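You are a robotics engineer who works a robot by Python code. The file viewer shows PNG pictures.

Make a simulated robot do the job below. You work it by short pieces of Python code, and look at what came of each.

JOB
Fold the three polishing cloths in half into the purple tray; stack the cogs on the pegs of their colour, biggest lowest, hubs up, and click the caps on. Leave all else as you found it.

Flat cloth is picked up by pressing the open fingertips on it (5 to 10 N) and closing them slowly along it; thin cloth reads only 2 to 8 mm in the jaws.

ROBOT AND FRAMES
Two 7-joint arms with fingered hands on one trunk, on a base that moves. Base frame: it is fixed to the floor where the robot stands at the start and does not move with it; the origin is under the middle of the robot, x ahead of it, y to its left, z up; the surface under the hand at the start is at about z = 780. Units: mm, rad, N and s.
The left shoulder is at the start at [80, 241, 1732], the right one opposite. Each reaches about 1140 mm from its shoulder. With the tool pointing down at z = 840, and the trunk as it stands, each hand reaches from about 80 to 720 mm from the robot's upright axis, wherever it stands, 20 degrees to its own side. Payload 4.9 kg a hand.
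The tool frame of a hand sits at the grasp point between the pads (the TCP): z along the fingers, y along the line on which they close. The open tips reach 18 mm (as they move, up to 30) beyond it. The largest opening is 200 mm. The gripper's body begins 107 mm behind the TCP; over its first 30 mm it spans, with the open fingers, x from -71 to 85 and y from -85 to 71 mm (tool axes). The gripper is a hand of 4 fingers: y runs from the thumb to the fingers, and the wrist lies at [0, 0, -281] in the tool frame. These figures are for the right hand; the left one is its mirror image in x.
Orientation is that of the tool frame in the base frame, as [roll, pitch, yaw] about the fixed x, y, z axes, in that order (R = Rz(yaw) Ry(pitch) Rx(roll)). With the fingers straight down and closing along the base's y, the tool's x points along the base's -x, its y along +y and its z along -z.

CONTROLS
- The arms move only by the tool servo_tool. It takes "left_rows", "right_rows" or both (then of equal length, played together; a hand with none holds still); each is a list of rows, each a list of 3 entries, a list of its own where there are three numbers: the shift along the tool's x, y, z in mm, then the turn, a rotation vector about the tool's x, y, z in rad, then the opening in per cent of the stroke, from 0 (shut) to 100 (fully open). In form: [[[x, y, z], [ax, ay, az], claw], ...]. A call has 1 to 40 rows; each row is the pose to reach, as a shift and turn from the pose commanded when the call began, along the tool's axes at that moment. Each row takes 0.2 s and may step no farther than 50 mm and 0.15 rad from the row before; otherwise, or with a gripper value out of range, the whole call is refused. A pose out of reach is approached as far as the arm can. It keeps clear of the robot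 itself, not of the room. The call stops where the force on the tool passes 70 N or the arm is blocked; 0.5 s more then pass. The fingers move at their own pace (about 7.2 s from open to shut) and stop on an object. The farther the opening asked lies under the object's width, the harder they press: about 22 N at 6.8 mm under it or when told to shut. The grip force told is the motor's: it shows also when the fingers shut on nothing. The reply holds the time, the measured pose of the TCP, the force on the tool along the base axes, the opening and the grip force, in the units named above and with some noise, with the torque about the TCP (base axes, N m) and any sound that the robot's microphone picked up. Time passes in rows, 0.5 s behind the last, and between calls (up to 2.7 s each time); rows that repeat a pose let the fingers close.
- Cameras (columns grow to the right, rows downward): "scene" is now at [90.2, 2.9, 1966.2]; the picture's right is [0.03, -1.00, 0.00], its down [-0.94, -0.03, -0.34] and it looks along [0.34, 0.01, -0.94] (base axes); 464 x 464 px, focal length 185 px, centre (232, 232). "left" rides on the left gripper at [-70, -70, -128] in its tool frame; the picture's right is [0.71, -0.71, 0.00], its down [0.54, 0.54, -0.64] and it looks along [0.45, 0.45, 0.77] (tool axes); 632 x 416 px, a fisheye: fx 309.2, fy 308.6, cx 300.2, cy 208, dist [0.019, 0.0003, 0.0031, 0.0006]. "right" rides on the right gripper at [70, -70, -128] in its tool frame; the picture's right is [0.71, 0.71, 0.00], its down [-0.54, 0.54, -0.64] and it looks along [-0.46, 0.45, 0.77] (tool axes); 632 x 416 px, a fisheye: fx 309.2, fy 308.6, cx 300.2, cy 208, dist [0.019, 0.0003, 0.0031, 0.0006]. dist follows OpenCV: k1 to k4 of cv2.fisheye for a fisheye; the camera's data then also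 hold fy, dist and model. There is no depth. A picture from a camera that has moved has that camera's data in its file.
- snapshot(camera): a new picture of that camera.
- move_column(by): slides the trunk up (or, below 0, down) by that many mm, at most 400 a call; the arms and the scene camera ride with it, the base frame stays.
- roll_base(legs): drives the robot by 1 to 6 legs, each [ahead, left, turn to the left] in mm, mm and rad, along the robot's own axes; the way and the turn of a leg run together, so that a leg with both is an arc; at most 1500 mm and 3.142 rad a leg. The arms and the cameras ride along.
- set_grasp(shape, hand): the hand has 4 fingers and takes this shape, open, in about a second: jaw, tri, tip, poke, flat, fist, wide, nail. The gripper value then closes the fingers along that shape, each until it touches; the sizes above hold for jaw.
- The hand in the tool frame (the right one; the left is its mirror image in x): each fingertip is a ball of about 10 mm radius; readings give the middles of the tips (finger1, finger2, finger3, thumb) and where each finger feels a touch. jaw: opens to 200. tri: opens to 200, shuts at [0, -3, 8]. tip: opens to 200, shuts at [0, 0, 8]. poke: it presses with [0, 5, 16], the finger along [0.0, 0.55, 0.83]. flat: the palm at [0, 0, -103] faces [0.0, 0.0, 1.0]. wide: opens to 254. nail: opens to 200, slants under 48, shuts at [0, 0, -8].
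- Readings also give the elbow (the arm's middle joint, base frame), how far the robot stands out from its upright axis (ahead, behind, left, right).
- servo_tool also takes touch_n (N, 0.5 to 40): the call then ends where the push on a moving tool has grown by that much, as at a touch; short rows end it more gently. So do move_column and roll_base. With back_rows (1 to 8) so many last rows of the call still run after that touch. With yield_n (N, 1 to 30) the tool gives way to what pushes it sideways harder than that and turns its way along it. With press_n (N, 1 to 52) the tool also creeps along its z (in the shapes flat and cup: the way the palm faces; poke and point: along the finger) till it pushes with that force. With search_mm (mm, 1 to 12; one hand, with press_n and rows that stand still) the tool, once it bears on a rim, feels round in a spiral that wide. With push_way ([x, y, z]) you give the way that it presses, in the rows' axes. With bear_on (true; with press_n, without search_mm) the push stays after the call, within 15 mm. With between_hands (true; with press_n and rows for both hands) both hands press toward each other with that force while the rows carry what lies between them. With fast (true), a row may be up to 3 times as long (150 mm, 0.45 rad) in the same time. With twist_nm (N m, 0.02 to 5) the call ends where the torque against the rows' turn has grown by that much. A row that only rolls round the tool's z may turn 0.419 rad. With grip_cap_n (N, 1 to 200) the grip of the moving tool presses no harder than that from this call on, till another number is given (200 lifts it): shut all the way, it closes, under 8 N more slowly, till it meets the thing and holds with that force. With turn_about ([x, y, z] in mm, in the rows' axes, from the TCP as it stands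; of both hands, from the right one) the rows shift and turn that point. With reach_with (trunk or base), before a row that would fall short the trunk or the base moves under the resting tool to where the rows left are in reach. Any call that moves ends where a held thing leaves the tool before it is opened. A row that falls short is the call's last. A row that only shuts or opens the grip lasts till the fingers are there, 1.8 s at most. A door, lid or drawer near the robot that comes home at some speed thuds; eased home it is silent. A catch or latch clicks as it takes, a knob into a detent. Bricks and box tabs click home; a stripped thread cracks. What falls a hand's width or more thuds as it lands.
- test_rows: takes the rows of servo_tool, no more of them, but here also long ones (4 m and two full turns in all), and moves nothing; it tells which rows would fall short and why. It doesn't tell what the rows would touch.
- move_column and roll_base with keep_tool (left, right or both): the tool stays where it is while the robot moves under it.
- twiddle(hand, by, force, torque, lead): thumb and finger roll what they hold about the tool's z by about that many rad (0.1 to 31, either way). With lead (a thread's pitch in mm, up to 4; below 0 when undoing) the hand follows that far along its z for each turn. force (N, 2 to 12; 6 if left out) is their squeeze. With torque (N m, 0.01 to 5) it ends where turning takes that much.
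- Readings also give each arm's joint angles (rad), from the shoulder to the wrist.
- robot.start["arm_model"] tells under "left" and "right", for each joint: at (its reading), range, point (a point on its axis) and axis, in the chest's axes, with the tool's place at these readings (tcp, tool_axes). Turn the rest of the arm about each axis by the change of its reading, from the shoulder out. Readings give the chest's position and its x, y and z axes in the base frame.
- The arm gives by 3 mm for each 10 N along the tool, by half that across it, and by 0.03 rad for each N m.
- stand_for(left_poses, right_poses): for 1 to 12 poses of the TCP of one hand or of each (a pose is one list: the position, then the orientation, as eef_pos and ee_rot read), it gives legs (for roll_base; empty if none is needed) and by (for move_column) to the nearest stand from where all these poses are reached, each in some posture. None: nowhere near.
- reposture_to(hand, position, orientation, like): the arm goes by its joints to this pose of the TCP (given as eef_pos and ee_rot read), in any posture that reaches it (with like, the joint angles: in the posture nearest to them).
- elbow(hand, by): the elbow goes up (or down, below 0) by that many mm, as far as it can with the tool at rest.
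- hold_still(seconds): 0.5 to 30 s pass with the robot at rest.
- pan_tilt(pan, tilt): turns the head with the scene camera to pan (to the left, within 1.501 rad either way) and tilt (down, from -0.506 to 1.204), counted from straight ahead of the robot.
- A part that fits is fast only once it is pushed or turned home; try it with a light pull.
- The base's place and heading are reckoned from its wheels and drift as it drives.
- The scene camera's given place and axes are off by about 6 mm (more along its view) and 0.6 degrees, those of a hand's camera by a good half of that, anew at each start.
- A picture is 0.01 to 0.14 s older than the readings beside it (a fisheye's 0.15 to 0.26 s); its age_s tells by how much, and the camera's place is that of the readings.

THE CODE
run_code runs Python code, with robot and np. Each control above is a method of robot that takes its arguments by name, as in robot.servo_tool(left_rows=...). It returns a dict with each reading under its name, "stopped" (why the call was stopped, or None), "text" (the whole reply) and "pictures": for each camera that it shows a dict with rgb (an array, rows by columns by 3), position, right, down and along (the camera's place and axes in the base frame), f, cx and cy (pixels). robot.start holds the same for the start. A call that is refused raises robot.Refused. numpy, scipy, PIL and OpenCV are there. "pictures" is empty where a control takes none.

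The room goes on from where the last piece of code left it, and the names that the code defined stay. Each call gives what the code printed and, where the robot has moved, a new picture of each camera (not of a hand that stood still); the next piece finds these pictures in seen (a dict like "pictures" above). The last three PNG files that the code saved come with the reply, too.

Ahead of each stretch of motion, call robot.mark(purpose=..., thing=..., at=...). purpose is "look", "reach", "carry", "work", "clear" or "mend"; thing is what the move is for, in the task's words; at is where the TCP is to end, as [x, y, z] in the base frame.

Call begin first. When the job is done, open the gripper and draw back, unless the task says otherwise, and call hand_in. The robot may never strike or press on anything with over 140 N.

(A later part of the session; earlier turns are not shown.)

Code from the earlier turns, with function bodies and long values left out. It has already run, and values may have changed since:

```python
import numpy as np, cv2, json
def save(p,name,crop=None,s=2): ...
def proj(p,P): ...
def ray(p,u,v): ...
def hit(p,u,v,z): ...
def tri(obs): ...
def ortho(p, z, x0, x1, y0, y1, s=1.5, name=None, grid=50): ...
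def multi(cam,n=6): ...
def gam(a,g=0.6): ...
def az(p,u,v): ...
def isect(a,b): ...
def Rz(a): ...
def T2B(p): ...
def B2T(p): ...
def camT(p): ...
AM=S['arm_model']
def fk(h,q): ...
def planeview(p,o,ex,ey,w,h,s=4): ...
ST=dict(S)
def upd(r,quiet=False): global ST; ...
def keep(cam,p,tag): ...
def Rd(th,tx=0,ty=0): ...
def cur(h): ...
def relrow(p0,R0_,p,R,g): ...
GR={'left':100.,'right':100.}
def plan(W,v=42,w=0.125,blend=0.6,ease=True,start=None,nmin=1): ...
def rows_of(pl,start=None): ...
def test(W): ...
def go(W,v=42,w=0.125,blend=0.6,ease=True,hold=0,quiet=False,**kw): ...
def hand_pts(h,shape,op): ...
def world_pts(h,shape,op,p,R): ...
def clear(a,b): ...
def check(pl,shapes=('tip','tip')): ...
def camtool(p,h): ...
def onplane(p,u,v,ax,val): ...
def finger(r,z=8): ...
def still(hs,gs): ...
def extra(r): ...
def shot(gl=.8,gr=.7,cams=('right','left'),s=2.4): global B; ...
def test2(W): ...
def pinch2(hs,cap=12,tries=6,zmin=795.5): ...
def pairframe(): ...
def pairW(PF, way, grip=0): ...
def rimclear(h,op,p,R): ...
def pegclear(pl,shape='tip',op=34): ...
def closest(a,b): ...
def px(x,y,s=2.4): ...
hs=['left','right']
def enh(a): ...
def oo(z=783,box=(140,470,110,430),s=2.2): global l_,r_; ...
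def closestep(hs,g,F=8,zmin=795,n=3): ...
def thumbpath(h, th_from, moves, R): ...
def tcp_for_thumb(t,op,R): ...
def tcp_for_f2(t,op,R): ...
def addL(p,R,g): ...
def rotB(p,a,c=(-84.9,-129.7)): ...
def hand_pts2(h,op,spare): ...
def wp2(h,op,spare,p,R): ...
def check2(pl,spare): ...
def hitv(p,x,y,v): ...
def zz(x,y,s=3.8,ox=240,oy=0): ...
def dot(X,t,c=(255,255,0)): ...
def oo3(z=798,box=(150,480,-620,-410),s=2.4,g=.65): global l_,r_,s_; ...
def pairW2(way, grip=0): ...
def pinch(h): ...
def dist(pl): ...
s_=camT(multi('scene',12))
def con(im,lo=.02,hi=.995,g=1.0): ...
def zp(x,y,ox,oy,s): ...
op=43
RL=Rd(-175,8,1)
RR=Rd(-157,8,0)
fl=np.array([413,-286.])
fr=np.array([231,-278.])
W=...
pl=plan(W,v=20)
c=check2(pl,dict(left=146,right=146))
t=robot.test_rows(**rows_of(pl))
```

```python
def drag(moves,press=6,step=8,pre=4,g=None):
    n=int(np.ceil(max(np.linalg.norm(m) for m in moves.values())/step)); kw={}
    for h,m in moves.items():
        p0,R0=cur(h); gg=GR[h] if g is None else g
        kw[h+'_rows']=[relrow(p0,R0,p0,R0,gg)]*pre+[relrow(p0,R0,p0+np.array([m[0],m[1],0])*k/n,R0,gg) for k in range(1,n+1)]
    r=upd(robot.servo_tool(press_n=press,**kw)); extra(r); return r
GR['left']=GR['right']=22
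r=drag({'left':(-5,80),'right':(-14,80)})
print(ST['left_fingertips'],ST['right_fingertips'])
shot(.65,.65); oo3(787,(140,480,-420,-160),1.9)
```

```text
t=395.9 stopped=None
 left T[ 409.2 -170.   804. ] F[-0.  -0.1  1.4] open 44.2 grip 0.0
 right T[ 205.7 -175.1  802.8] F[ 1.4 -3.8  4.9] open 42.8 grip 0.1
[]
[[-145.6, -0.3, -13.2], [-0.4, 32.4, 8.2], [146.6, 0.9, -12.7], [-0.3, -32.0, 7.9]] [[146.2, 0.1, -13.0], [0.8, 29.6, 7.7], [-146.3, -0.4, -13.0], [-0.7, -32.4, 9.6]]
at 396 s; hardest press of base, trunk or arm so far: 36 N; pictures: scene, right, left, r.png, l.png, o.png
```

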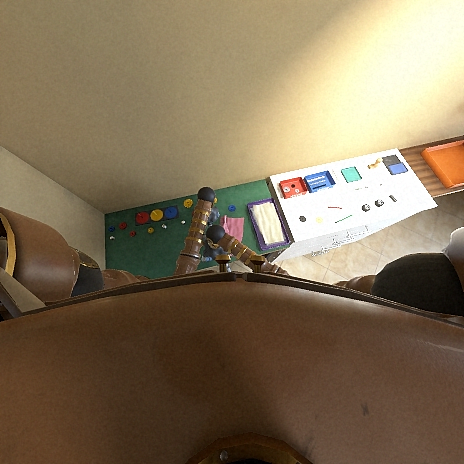

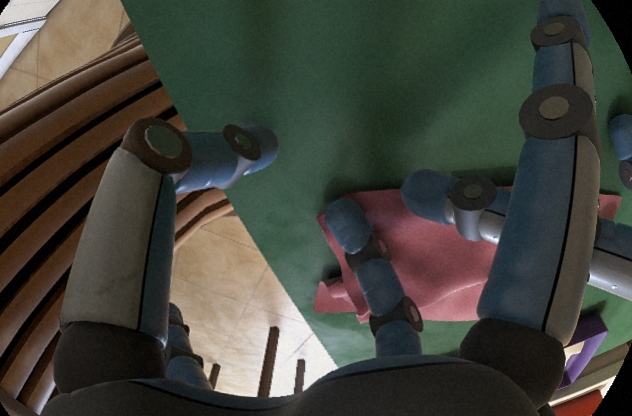

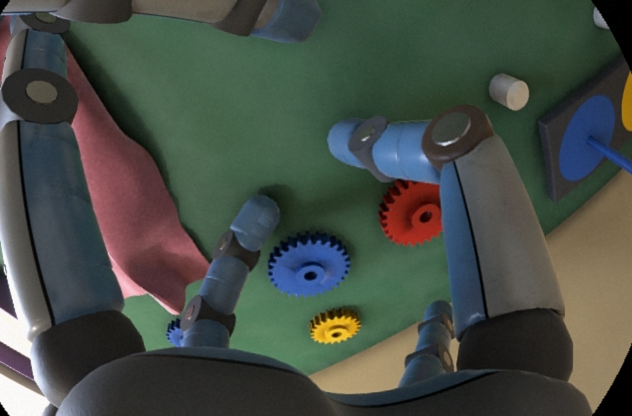

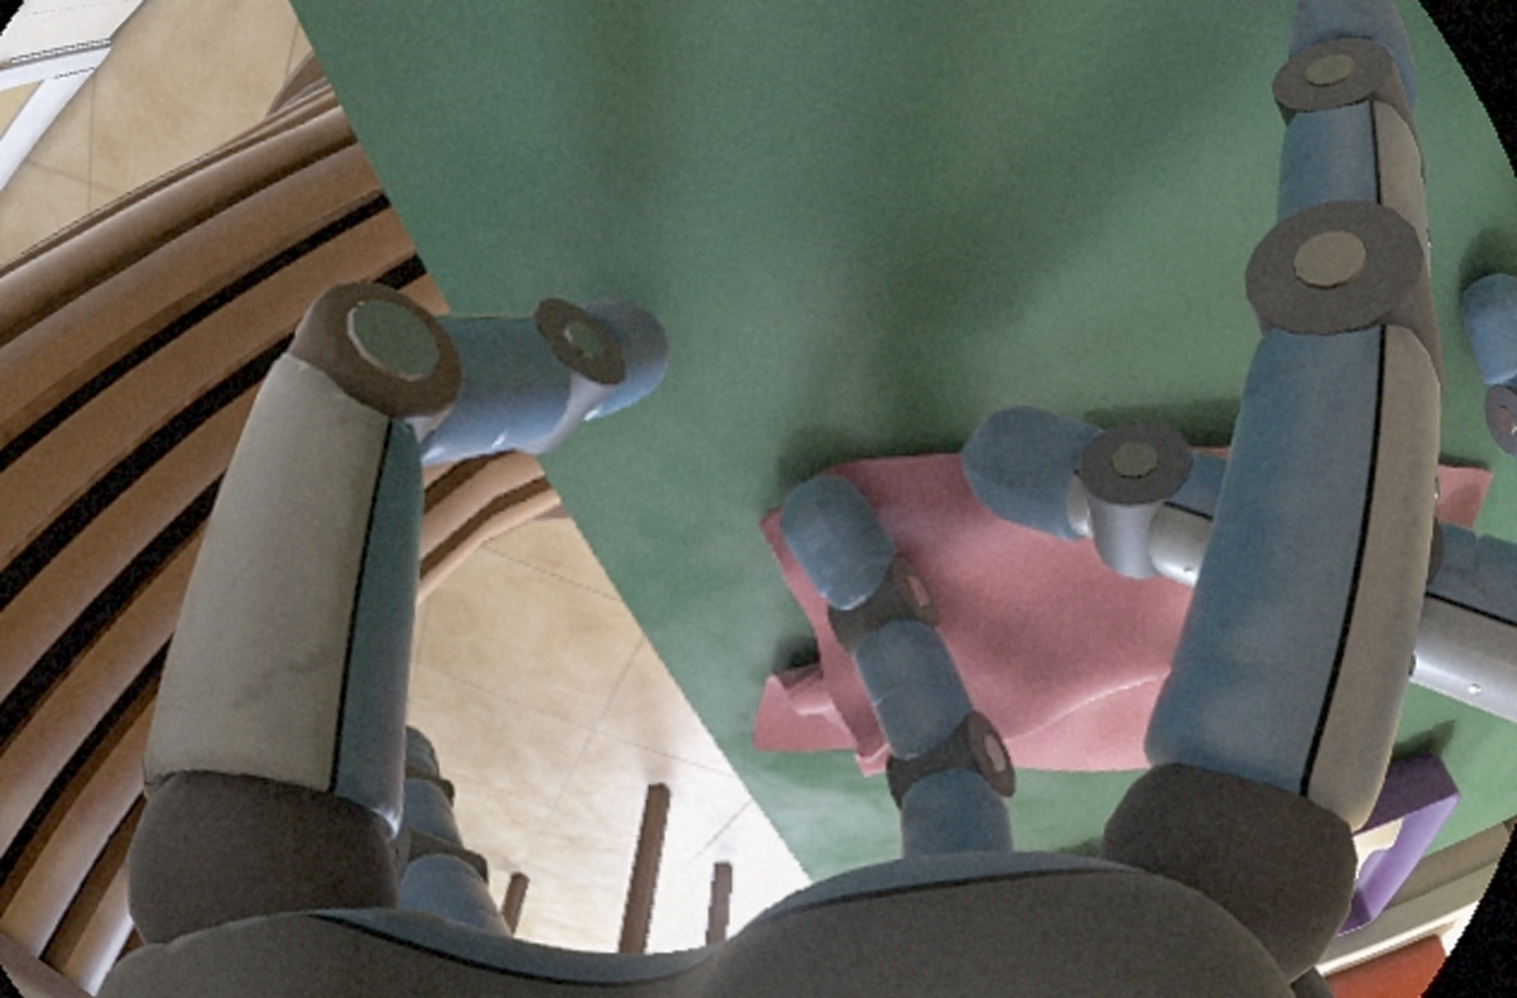

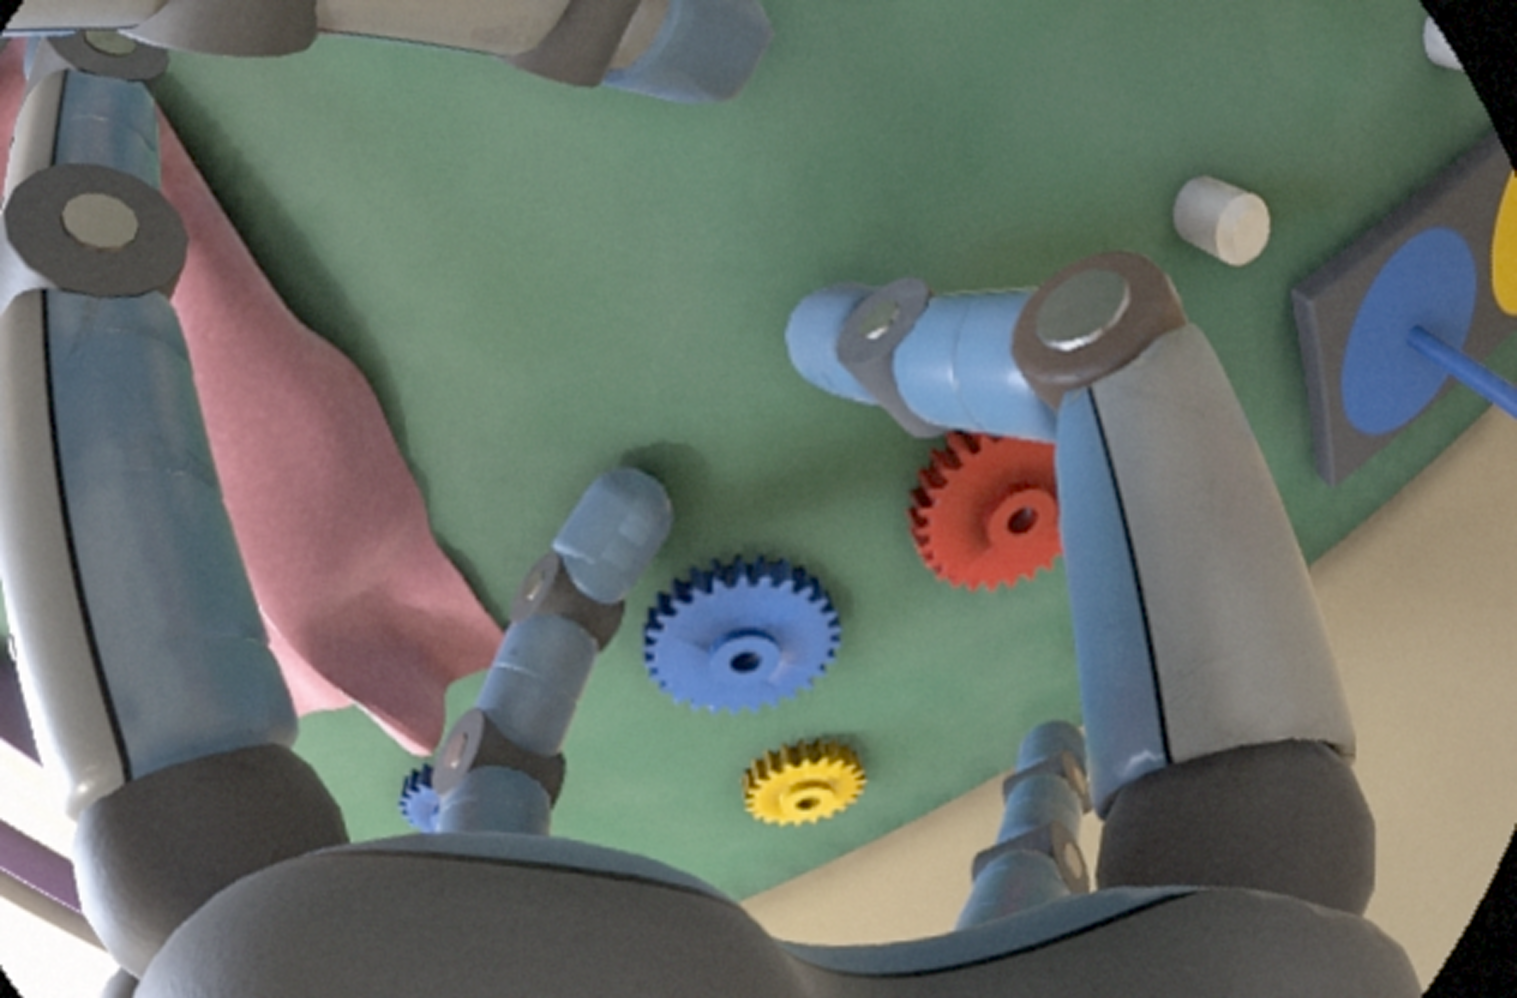

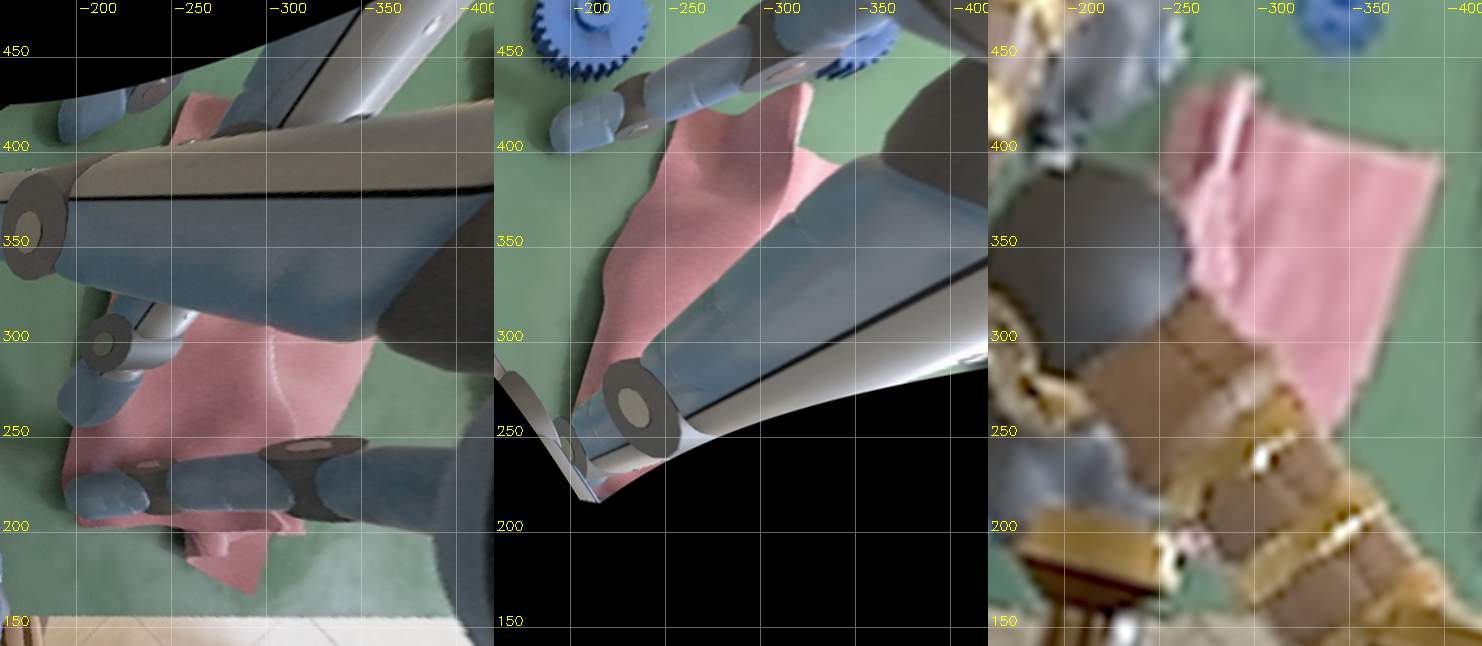

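```python
print(r['text'])
for h in hs:
    p,R=cur(h); print(h,'wrist',(p-281*R[:,2]).round(),'elbow',B2T(ST[h+'_elbow']).round())
print('chest',B2T(ST['chest position']).round())
save(gam(s_['rgb'],.7),'zs.png',(100,160,340,320),6)
```

```text
time_s: 395.9
left_eef_pos: [440.5, -48.1, 804.0]
left_ee_rot: [-2.998, -0.023, 0.377]
left_ft_force: [0.0, -0.1, 1.4]
left_ft_torque: [0.12, -0.12, 0.02]
left_opening: 44.2
left_gripper_force: 0.0
left_shape: tip
left_fingertips: [[-145.6, -0.3, -13.2], [-0.4, 32.4, 8.2], [146.6, 0.9, -12.7], [-0.3, -32.0, 7.9]]
left_joint angles: [0.99, -0.079, -1.164, 1.63, -0.206, -1.653, -1.023]
left_elbow: [41.0, -12.0, 1113.0]
right_eef_pos: [246.6, -110.2, 802.8]
right_ee_rot: [-3.011, 0.009, 0.675]
right_ft_force: [2.4, -3.3, 4.9]
right_ft_torque: [-0.01, 0.16, 0.07]
right_opening: 42.8
right_gripper_force: 0.1
right_shape: tip
right_fingertips: [[146.2, 0.1, -13.0], [0.8, 29.6, 7.7], [-146.3, -0.4, -13.0], [-0.7, -32.4, 9.6]]
right_joint angles: [-1.4, -0.119, 0.435, 1.709, 0.176, -1.569, 1.861]
right_elbow: [32.0, -476.0, 1111.0]
left joints allow a turn about the tool's z of: [1.92, -4.712]
right joints allow a turn about the tool's z of: [1.047, -4.887]
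the left forearm leant on something, up to 36 N
trunk travel left (down, up): [-578.0, 262.0]
robot x, y, heading: [-57.0, -215.6, -0.001]
stands out: [650.0, 300.0, 350.0, 330.0]
chest position: [-58.7, -216.1, 1559.7]
chest axes: [[1.0, -0.0042, -0.002], [0.0042, 1.0, -0.0001], [0.002, 0.0, 1.0]]
head pan, tilt: [0.031, 1.22]
hardest press of base, trunk or arm so far: 36 N
left wrist [ 407. -211. 1082.] elbow [  36.  -23. 1113.]
right wrist [ 222. -208. 1081.] elbow [-103. -466. 1111.]
chest [-117. -191. 1560.]
at 396 s; hardest press of base, trunk or arm so far: 36 N; pictures: zs.png
```

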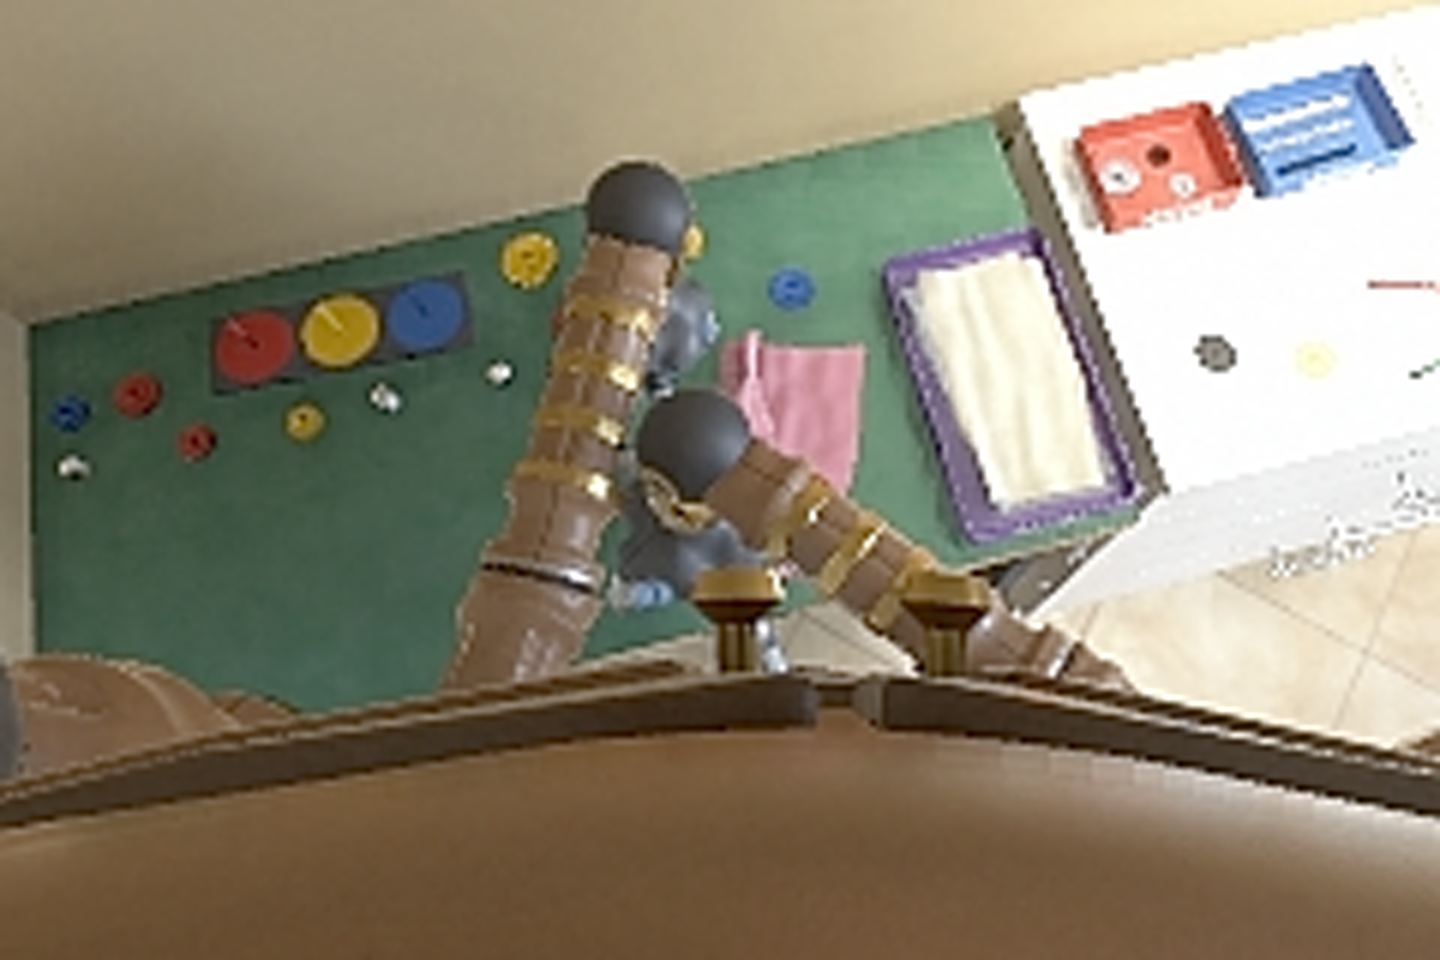

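```python
def segd(a,b,c,d):
    t=np.linspace(0,1,41)[:,None]; P=a+(b-a)*t; Q=c+(d-c)*t; return np.linalg.norm(P[:,None]-Q[None],axis=2).min()
def armgap(pose=None,el=None):
    w={};e={};b={}
    for h in hs:
        p,R=(pose or {}).get(h,cur(h))[:2]; w[h]=p-281*R[:,2]; b[h]=p-150*R[:,2]; e[h]=(el or {}).get(h,B2T(ST[h+'_elbow']))
    return round(min(segd(e['left'],w['left'],e['right'],w['right']),segd(e['left'],w['left'],w['right'],b['right']),segd(w['left'],b['left'],e['right'],w['right']))-88)
print(armgap())
robot.mark(purpose='mend',thing='pink polishing cloth',at=ST['left_eef_pos'])
r=upd(robot.elbow(hand='left',by=110))
print([l for l in r['text'].split('\n') if 'lean' in l or 'elbow' in l or 'hardest' in l]); print(armgap(),B2T(ST['left_elbow']).round())
def extra(r): print([l for l in r['text'].split('\n') if any(k in l for k in('touch','sound','heard','short','click','felt','lean'))],'armgap',armgap())
```

```text
-6
t=396.5 stopped=None
 left T[ 409.4 -170.   804.1] F[ 0.1 -0.1  1.2] open 44.2 grip 0.0
 right T[ 205.7 -175.5  802.7] F[ 1.8 -2.1  4.8] open 42.5 grip 0.1
['left_elbow: [41.0, -12.0, 1113.0]', 'right_elbow: [32.0, -476.0, 1111.0]', 'the left forearm leant on something, up to 36 N', 'hardest press of base, trunk or arm so far: 36 N']
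-6 [  36.  -23. 1113.]
at 397 s; hardest press of base, trunk or arm so far: 36 N; pictures: scene
```

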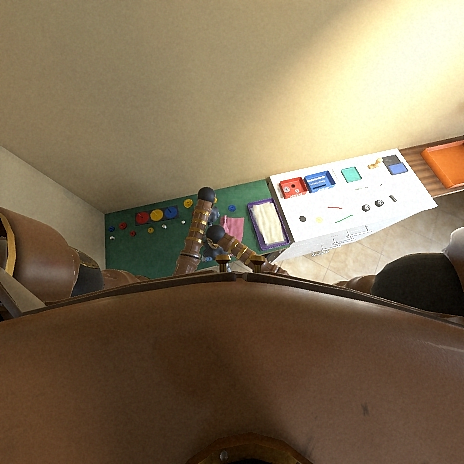

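```python
print([l for l in r['text'].split('\n') if not l.startswith(('left_','right_'))])
pL,RL0=cur('left')
W={'left':[(pL+[0,5,20],Rd(-175,2,1),22),(pL+[0,-10,50],Rd(-175,-8,1),22)]}
print(armgap({'left':W['left'][-1]}),check2(plan(W,v=20),dict(left=146,right=146)))
r=go(W,v=20); extra(r)
print(B2T(ST['left_elbow']).round(),ST['left_joint angles'],AM['left']['range'])
```

```text
['time_s: 396.5', 'left hand out of reach, approached as far as the arm can: row 1', 'the left forearm leant on something, up to 36 N', 'trunk travel left (down, up): [-578.0, 262.0]', 'robot x, y, heading: [-57.0, -215.6, -0.001]', 'stands out: [650.0, 300.0, 350.0, 340.0]', 'chest position: [-58.6, -215.9, 1559.7]', 'chest axes: [[1.0, -0.0041, -0.0021], [0.0041, 1.0, -0.0002], [0.0021, 0.0002, 1.0]]', 'head pan, tilt: [0.031, 1.22]', 'hardest press of base, trunk or arm so far: 36 N']
38 [11, 3, 1, 0, 1]
t=398.0 stopped=None
 left T[ 406.  -184.1  854.1] F[0.3 0.4 0.9] open 44.2 grip 0.2
 right T[ 204.8 -170.5  804. ] F[ 1.9 -3.1  1.4] open 43.2 grip 0.1
['the left forearm leant on something, up to 44 N'] armgap 17
[  -9.  -58. 1119.] [1.025, -0.223, -0.965, 1.836, -0.054, -1.651, -1.285] [[-1.8675, 1.8675], [-1.15192, 2.16421], [-2.56563, 2.56563], [0.03491, 2.56563], [-2.86234, 2.86234], [-2.00713, 2.00713], [-3.00197, 3.00197]]
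at 398 s; hardest press of base, trunk or arm so far: 43 N; pictures: scene, right, left
```

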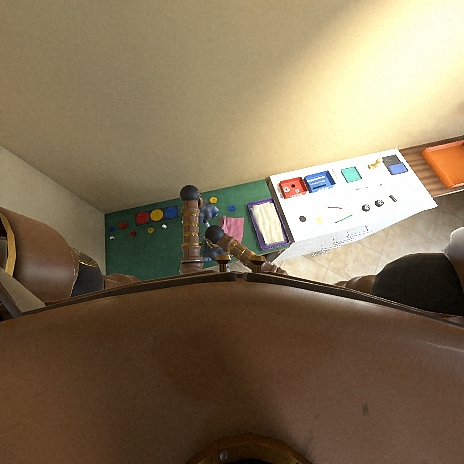

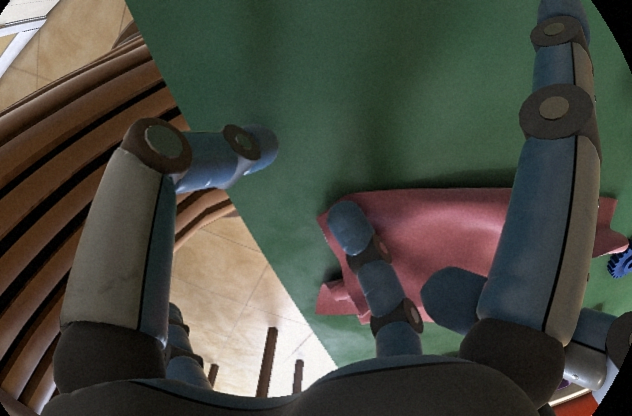

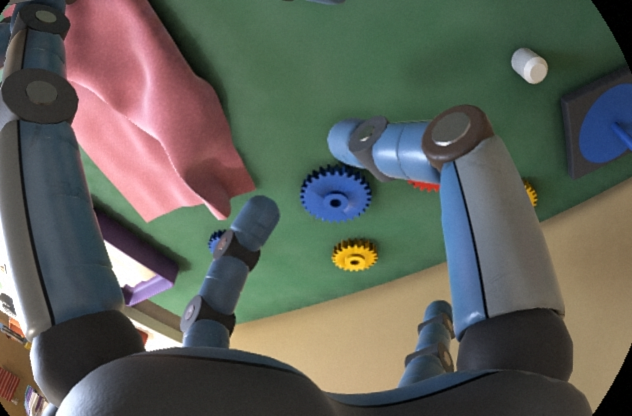

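```python
s=robot.snapshot(camera='scene'); print([l for l in s['text'].split('\n') if 'lean' in l or 'hardest' in l])
pR,RR=cur('right')
pl={'right':[(pR+[-10*k,0,10],RR,22) for k in range(1,16)]}
print(robot.test_rows(**rows_of(pl))['text'])
r_=camT(multi('right',4)); l_=camT(multi('left',4)); s_=camT(multi('scene',8))
save(gam(r_['rgb'],.65),'r.png',None,2.4); save(gam(l_['rgb'],.65),'l.png',None,2.4)
```

```text
[]
every row is in reach
right fingertips at the last pose, as now bent (base frame): [[214.0, -56.0, 826.0], [119.0, -171.0, 802.0], [-12.0, -241.0, 828.0], [79.0, -122.0, 810.0]]
at 398 s; hardest press of base, trunk or arm so far: 43 N; pictures: scene, r.png, l.png
```

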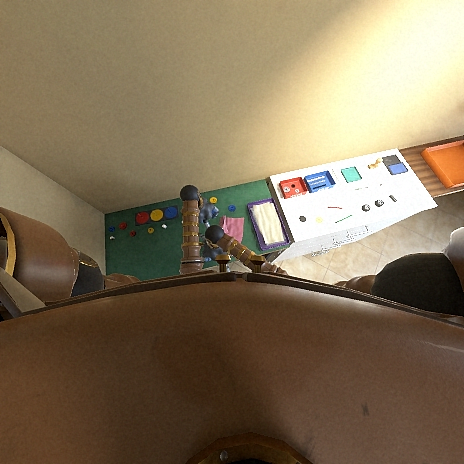

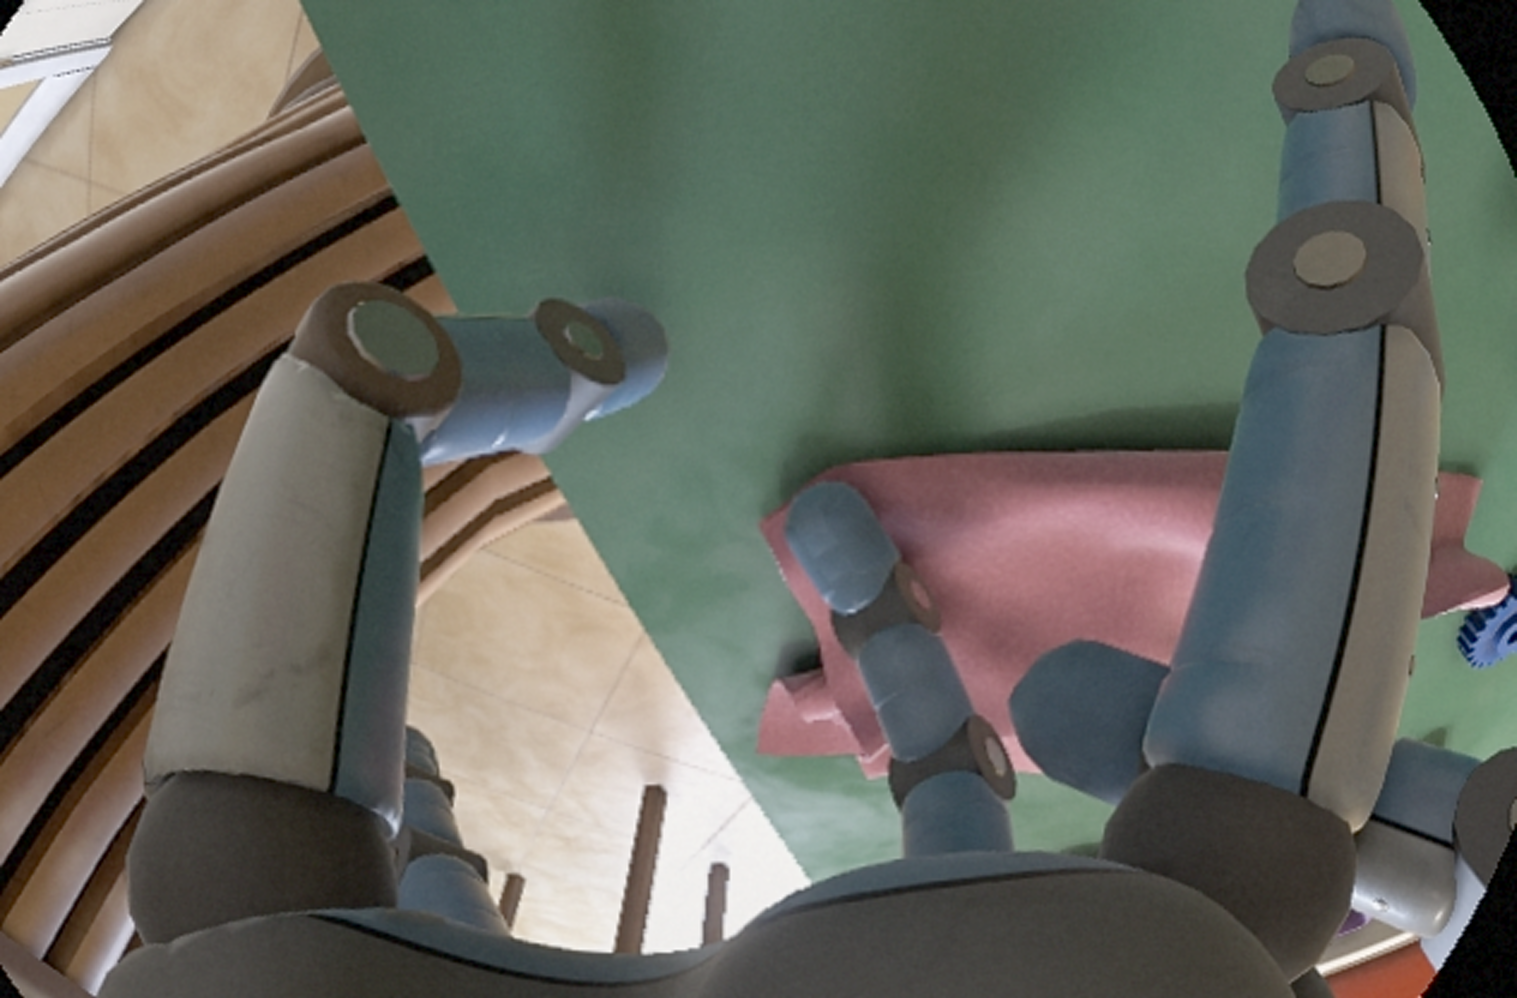

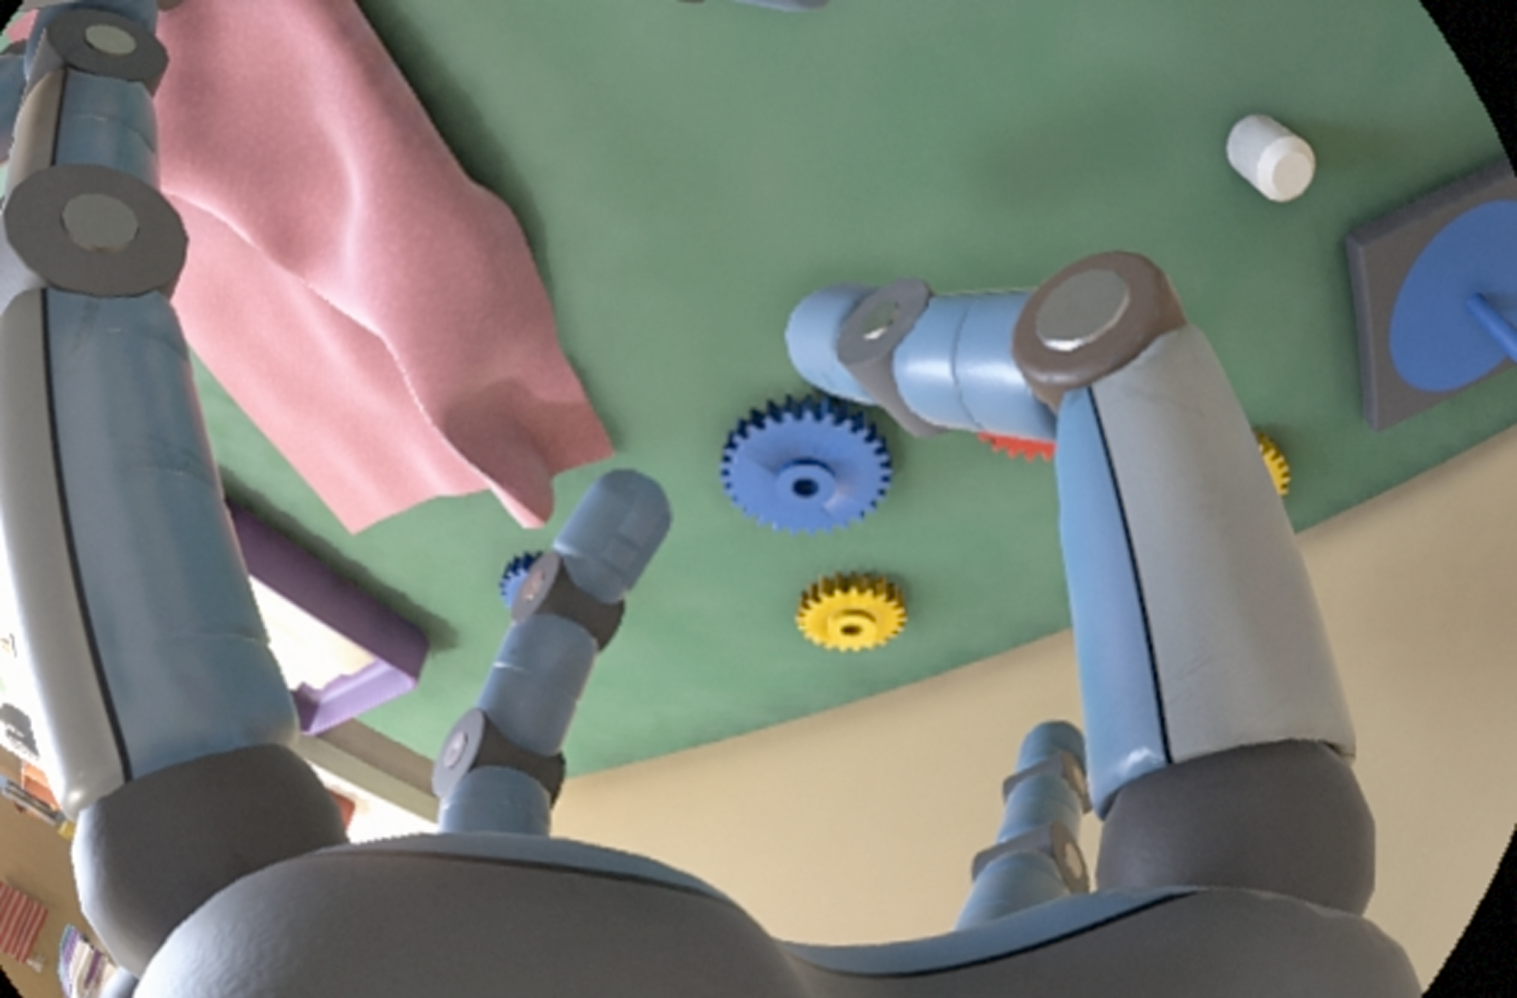

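```python
pR,RR=cur('right')
print(armgap({'right':(pR+[-38,-2,0],RR)}),check2({'right':[(pR+[-7.6*k,0,0],RR,22) for k in range(6)]},dict(left=146,right=146)))
robot.mark(purpose='mend',thing='pink polishing cloth',at=T2B(pR+[-38,-2,0]).tolist())
r=drag({'right':(-38,-2)},pre=2)
shot(.65,.65); oo3(787,(140,480,-420,-160),1.9)
```

```text
26 [7, 10, 13, 16, 20, 24]
t=400.0 stopped=None
 left T[ 406.  -183.8  853.9] F[0.3 0.3 0.8] open 44.2 grip 0.1
 right T[ 168.4 -170.1  802.7] F[5.5 0.  5.2] open 42.8 grip 0.1
[] armgap 24
at 400 s; hardest press of base, trunk or arm so far: 43 N; pictures: scene, right, r.png, l.png, o.png
```

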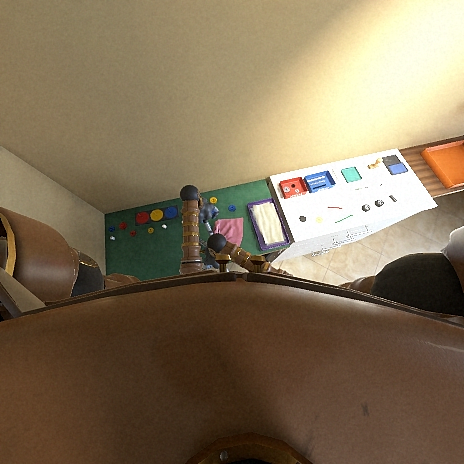

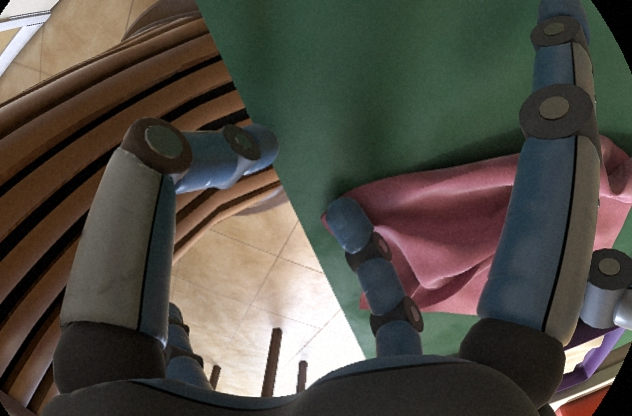

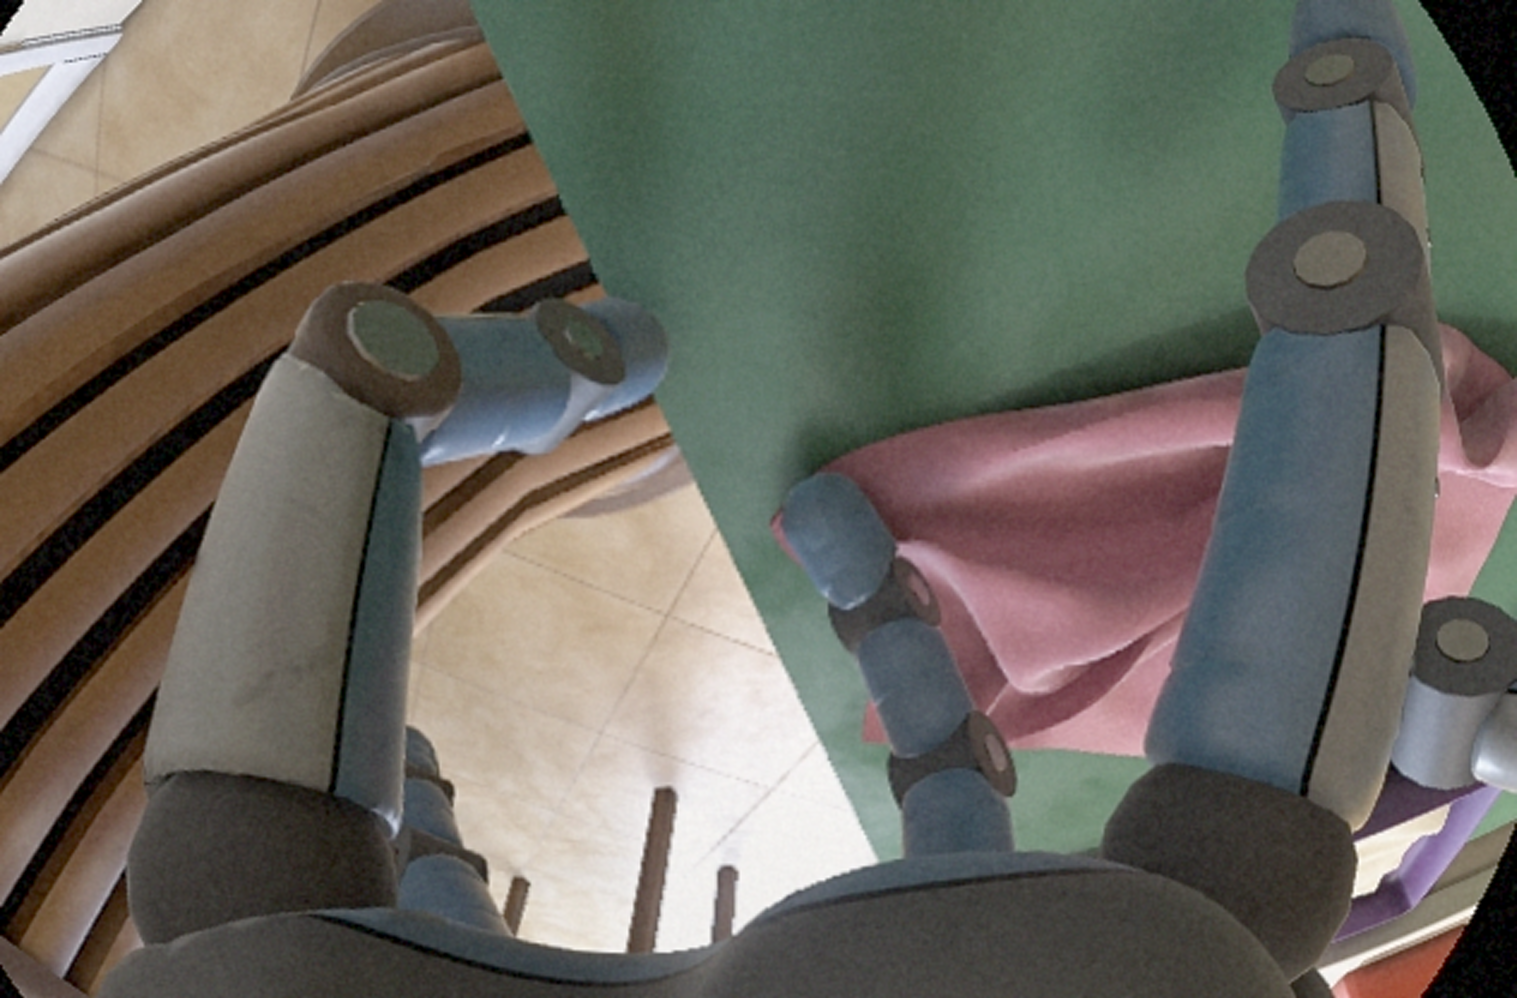

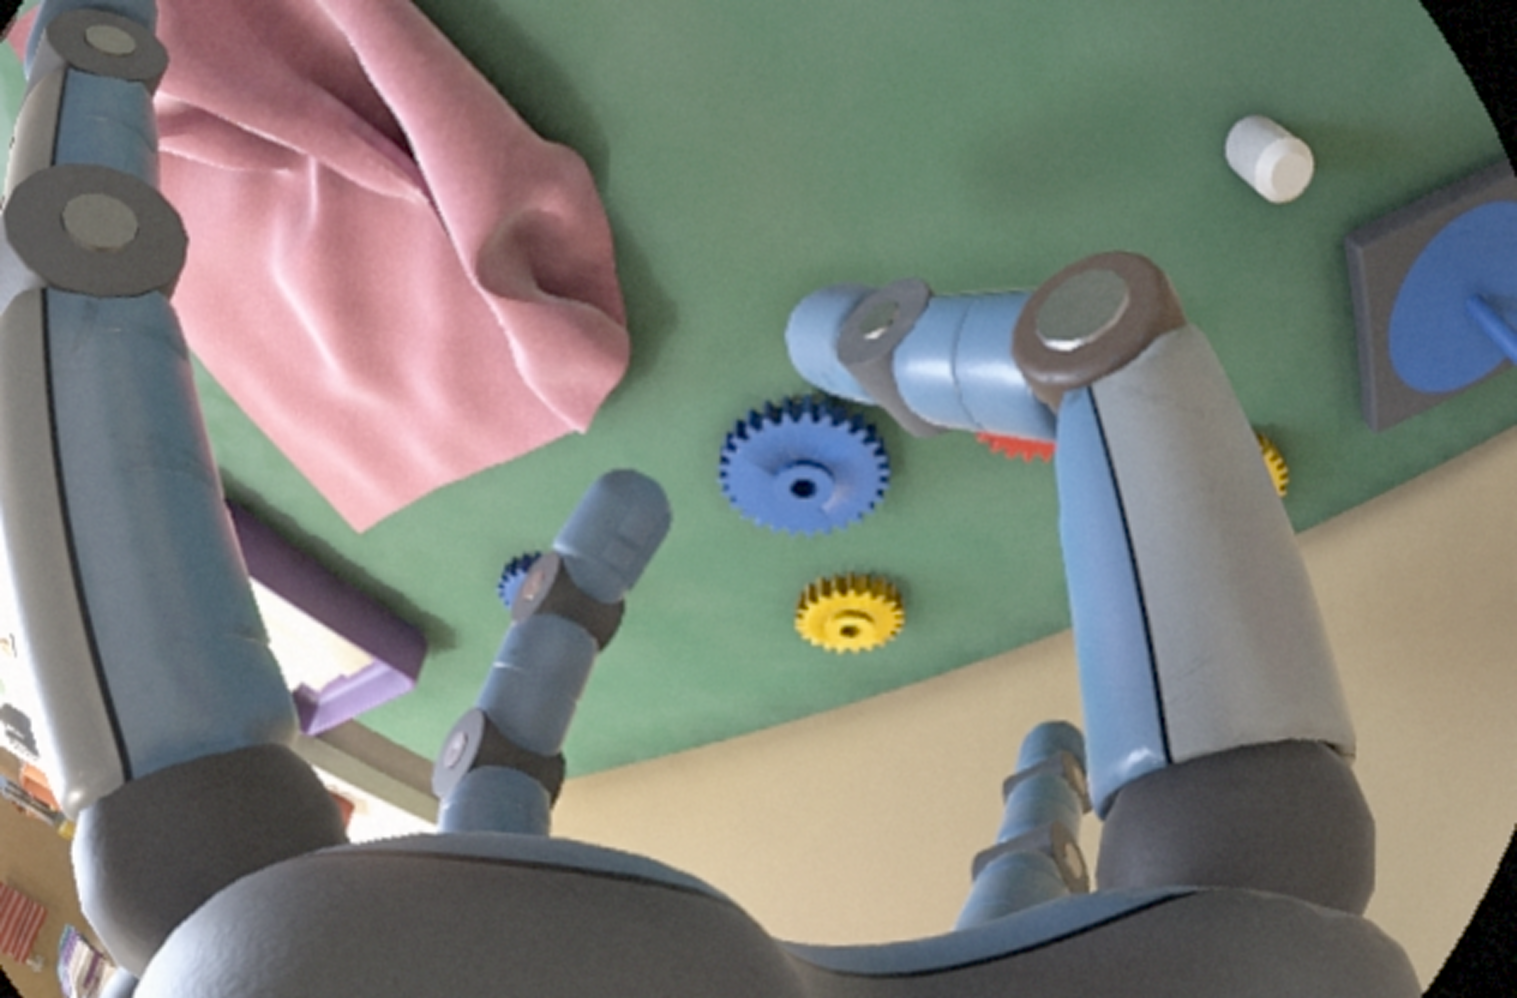

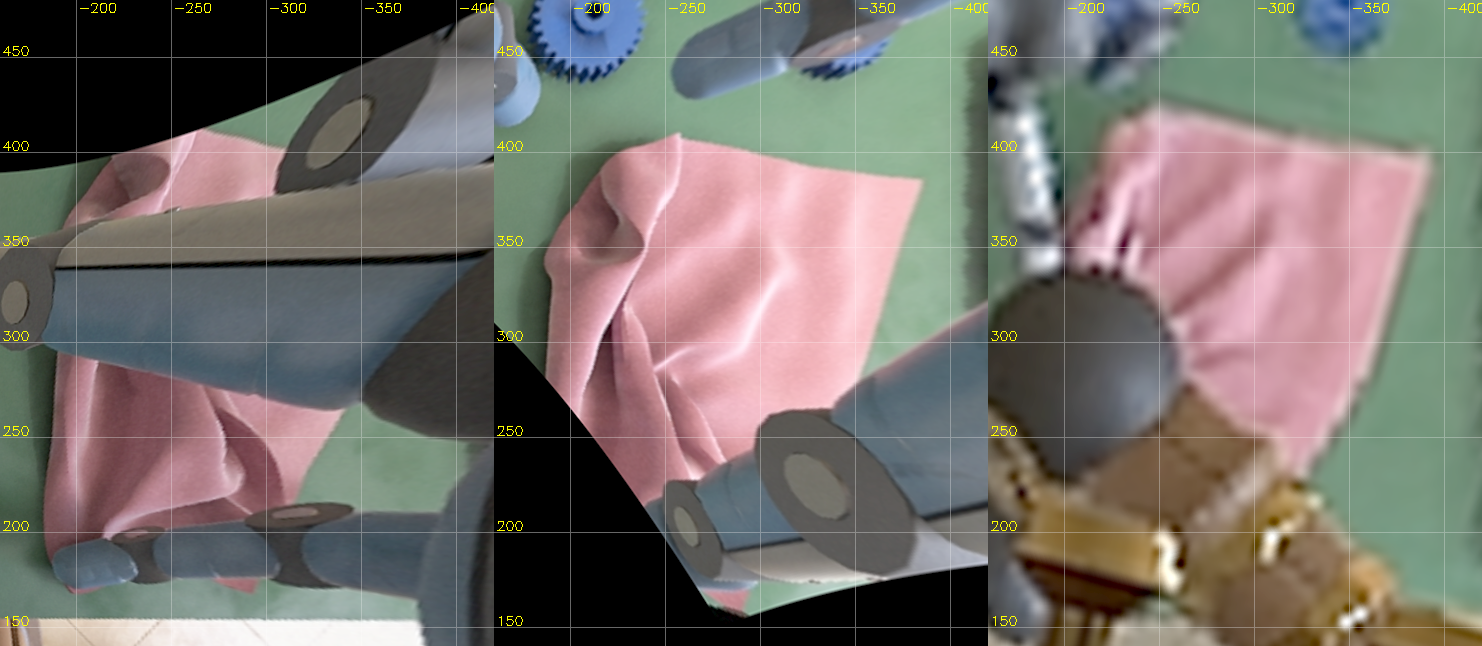

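```python
pR,RR0=cur('right'); RR=Rd(-165,-8,0)
tp=tcp_for_thumb([182,-286,835],43,RR)
W={'right':[(pR+[0,-2,25],Rd(-158,6,0),22),(pR+[8,-50,48],Rd(-160,0,0),22),(tp,RR,22)]}
pl=plan(W,v=28); c=check2(pl,dict(left=146,right=146)); ag=[armgap({'right':x}) for x in pl['right']]; print(c,ag,tp)
t=robot.test_rows(**rows_of(pl)); print(t['text'].split('\n')[0])
if 'every row' in t['text'] and min(c)>8 and min(ag)>8:
    r=go(W,v=28); extra(r)
    shot(.65,.65,cams=('right',)); oo3(787,(140,480,-420,-160),1.9)
```

```text
[22, 13, -7, -14, 12, 38, 55, 55] [19, 19, 28, 40, 55, 70, 82, 87] [ 189.78529224 -315.05510619  847.30609723]
every row is in reach
at 400 s; hardest press of base, trunk or arm so far: 43 N; pictures: scene
```

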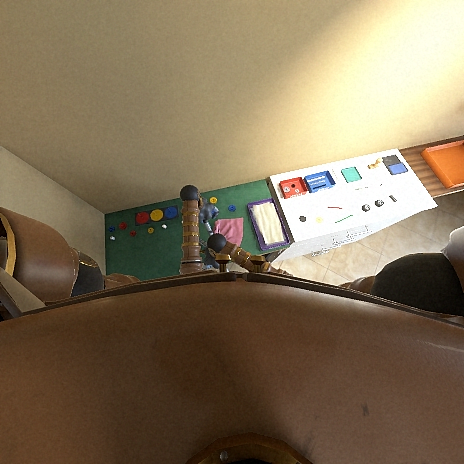

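```python
pL,RL0=cur('left')
tp=tcp_for_thumb([182,-286,825],43,RR)
for dl in ([40,-5,35],[45,0,55],[50,0,20]):
    W={'right':[(pR+[-3,-2,22],Rd(-158,6,0),22),(pR+[-3,-70,36],Rd(-160,0,0),22),(tp,RR,22)],
       'left':[(pL+np.array(dl)*.8,Rd(-175,-8,1),22),(pL+dl,Rd(-175,-8,1),22),(pL+dl+[-5,-10,0],Rd(-175,-8,1),22)]}
    pl=plan(W,v=28); c=check2(pl,dict(left=146,right=146)); ag=[armgap({'right':x,'left':y}) for x,y in zip(pl['right'],pl['left'])]; print(dl,c,ag)
```

```text
[40, -5, 35] [30, 36, 28, 12, 1, 6, 23, 40, 47] [23, 23, 30, 43, 56, 66, 75, 82, 85]
[45, 0, 55] [28, 35, 34, 24, 19, 22, 34, 49, 48] [24, 25, 31, 43, 57, 69, 79, 87, 90]
[50, 0, 20] [30, 37, 28, 11, 0, 6, 25, 43, 51] [23, 24, 31, 45, 58, 68, 78, 85, 88]
at 400 s; hardest press of base, trunk or arm so far: 43 N; pictures: none, as the robot has not moved
```

```python
def safego(W,spare=dict(left=146,right=146),mh=7,ma=8,**kw):
    pk={k:kw[k] for k in('v','w','blend') if k in kw}
    pl=plan(W,**pk); c=check2(pl,spare); n=len(c)
    ag=[armgap({h:pl[h][i] for h in pl}) for i in range(n)]
    t=robot.test_rows(**rows_of(pl))['text'].split('\n')
    ok=all('fall short' not in l for l in t)
    print('rows',n,'hands',min(c),'arms',min(ag),[l for l in t if 'short' in l])
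    if ok and min(c)>=mh and min(ag)>=ma:
        r=go(W,**kw); extra(r); return r
    print('NOT RUN',c,ag); return None
dl=np.array([45,0,55])
W={'right':[(pR+[-3,-2,22],Rd(-158,6,0),22),(pR+[-3,-70,36],Rd(-160,0,0),22),(tp,RR,22)],
   'left':[(pL+dl*.8,Rd(-175,-8,1),22),(pL+dl,Rd(-175,-8,1),22),(pL+dl+[-5,-10,0],Rd(-175,-8,1),22)]}
robot.mark(purpose='mend',thing='pink polishing cloth',at=T2B(tp).tolist())
r=safego(W,v=28)
shot(.65,.65); oo3(787,(140,480,-420,-160),1.9)
```

```text
rows 9 hands 19 arms 24 []
t=402.6 stopped=None
 left T[ 445.7 -193.7  908.6] F[0.3 1.4 1.7] open 44.2 grip 0.0
 right T[ 187.5 -316.7  834.7] F[-0.1  0.6 -0.8] open 42.2 grip 0.1
[] armgap 126
at 403 s; hardest press of base, trunk or arm so far: 43 N; pictures: scene, right, left, r.png, l.png, o.png
```

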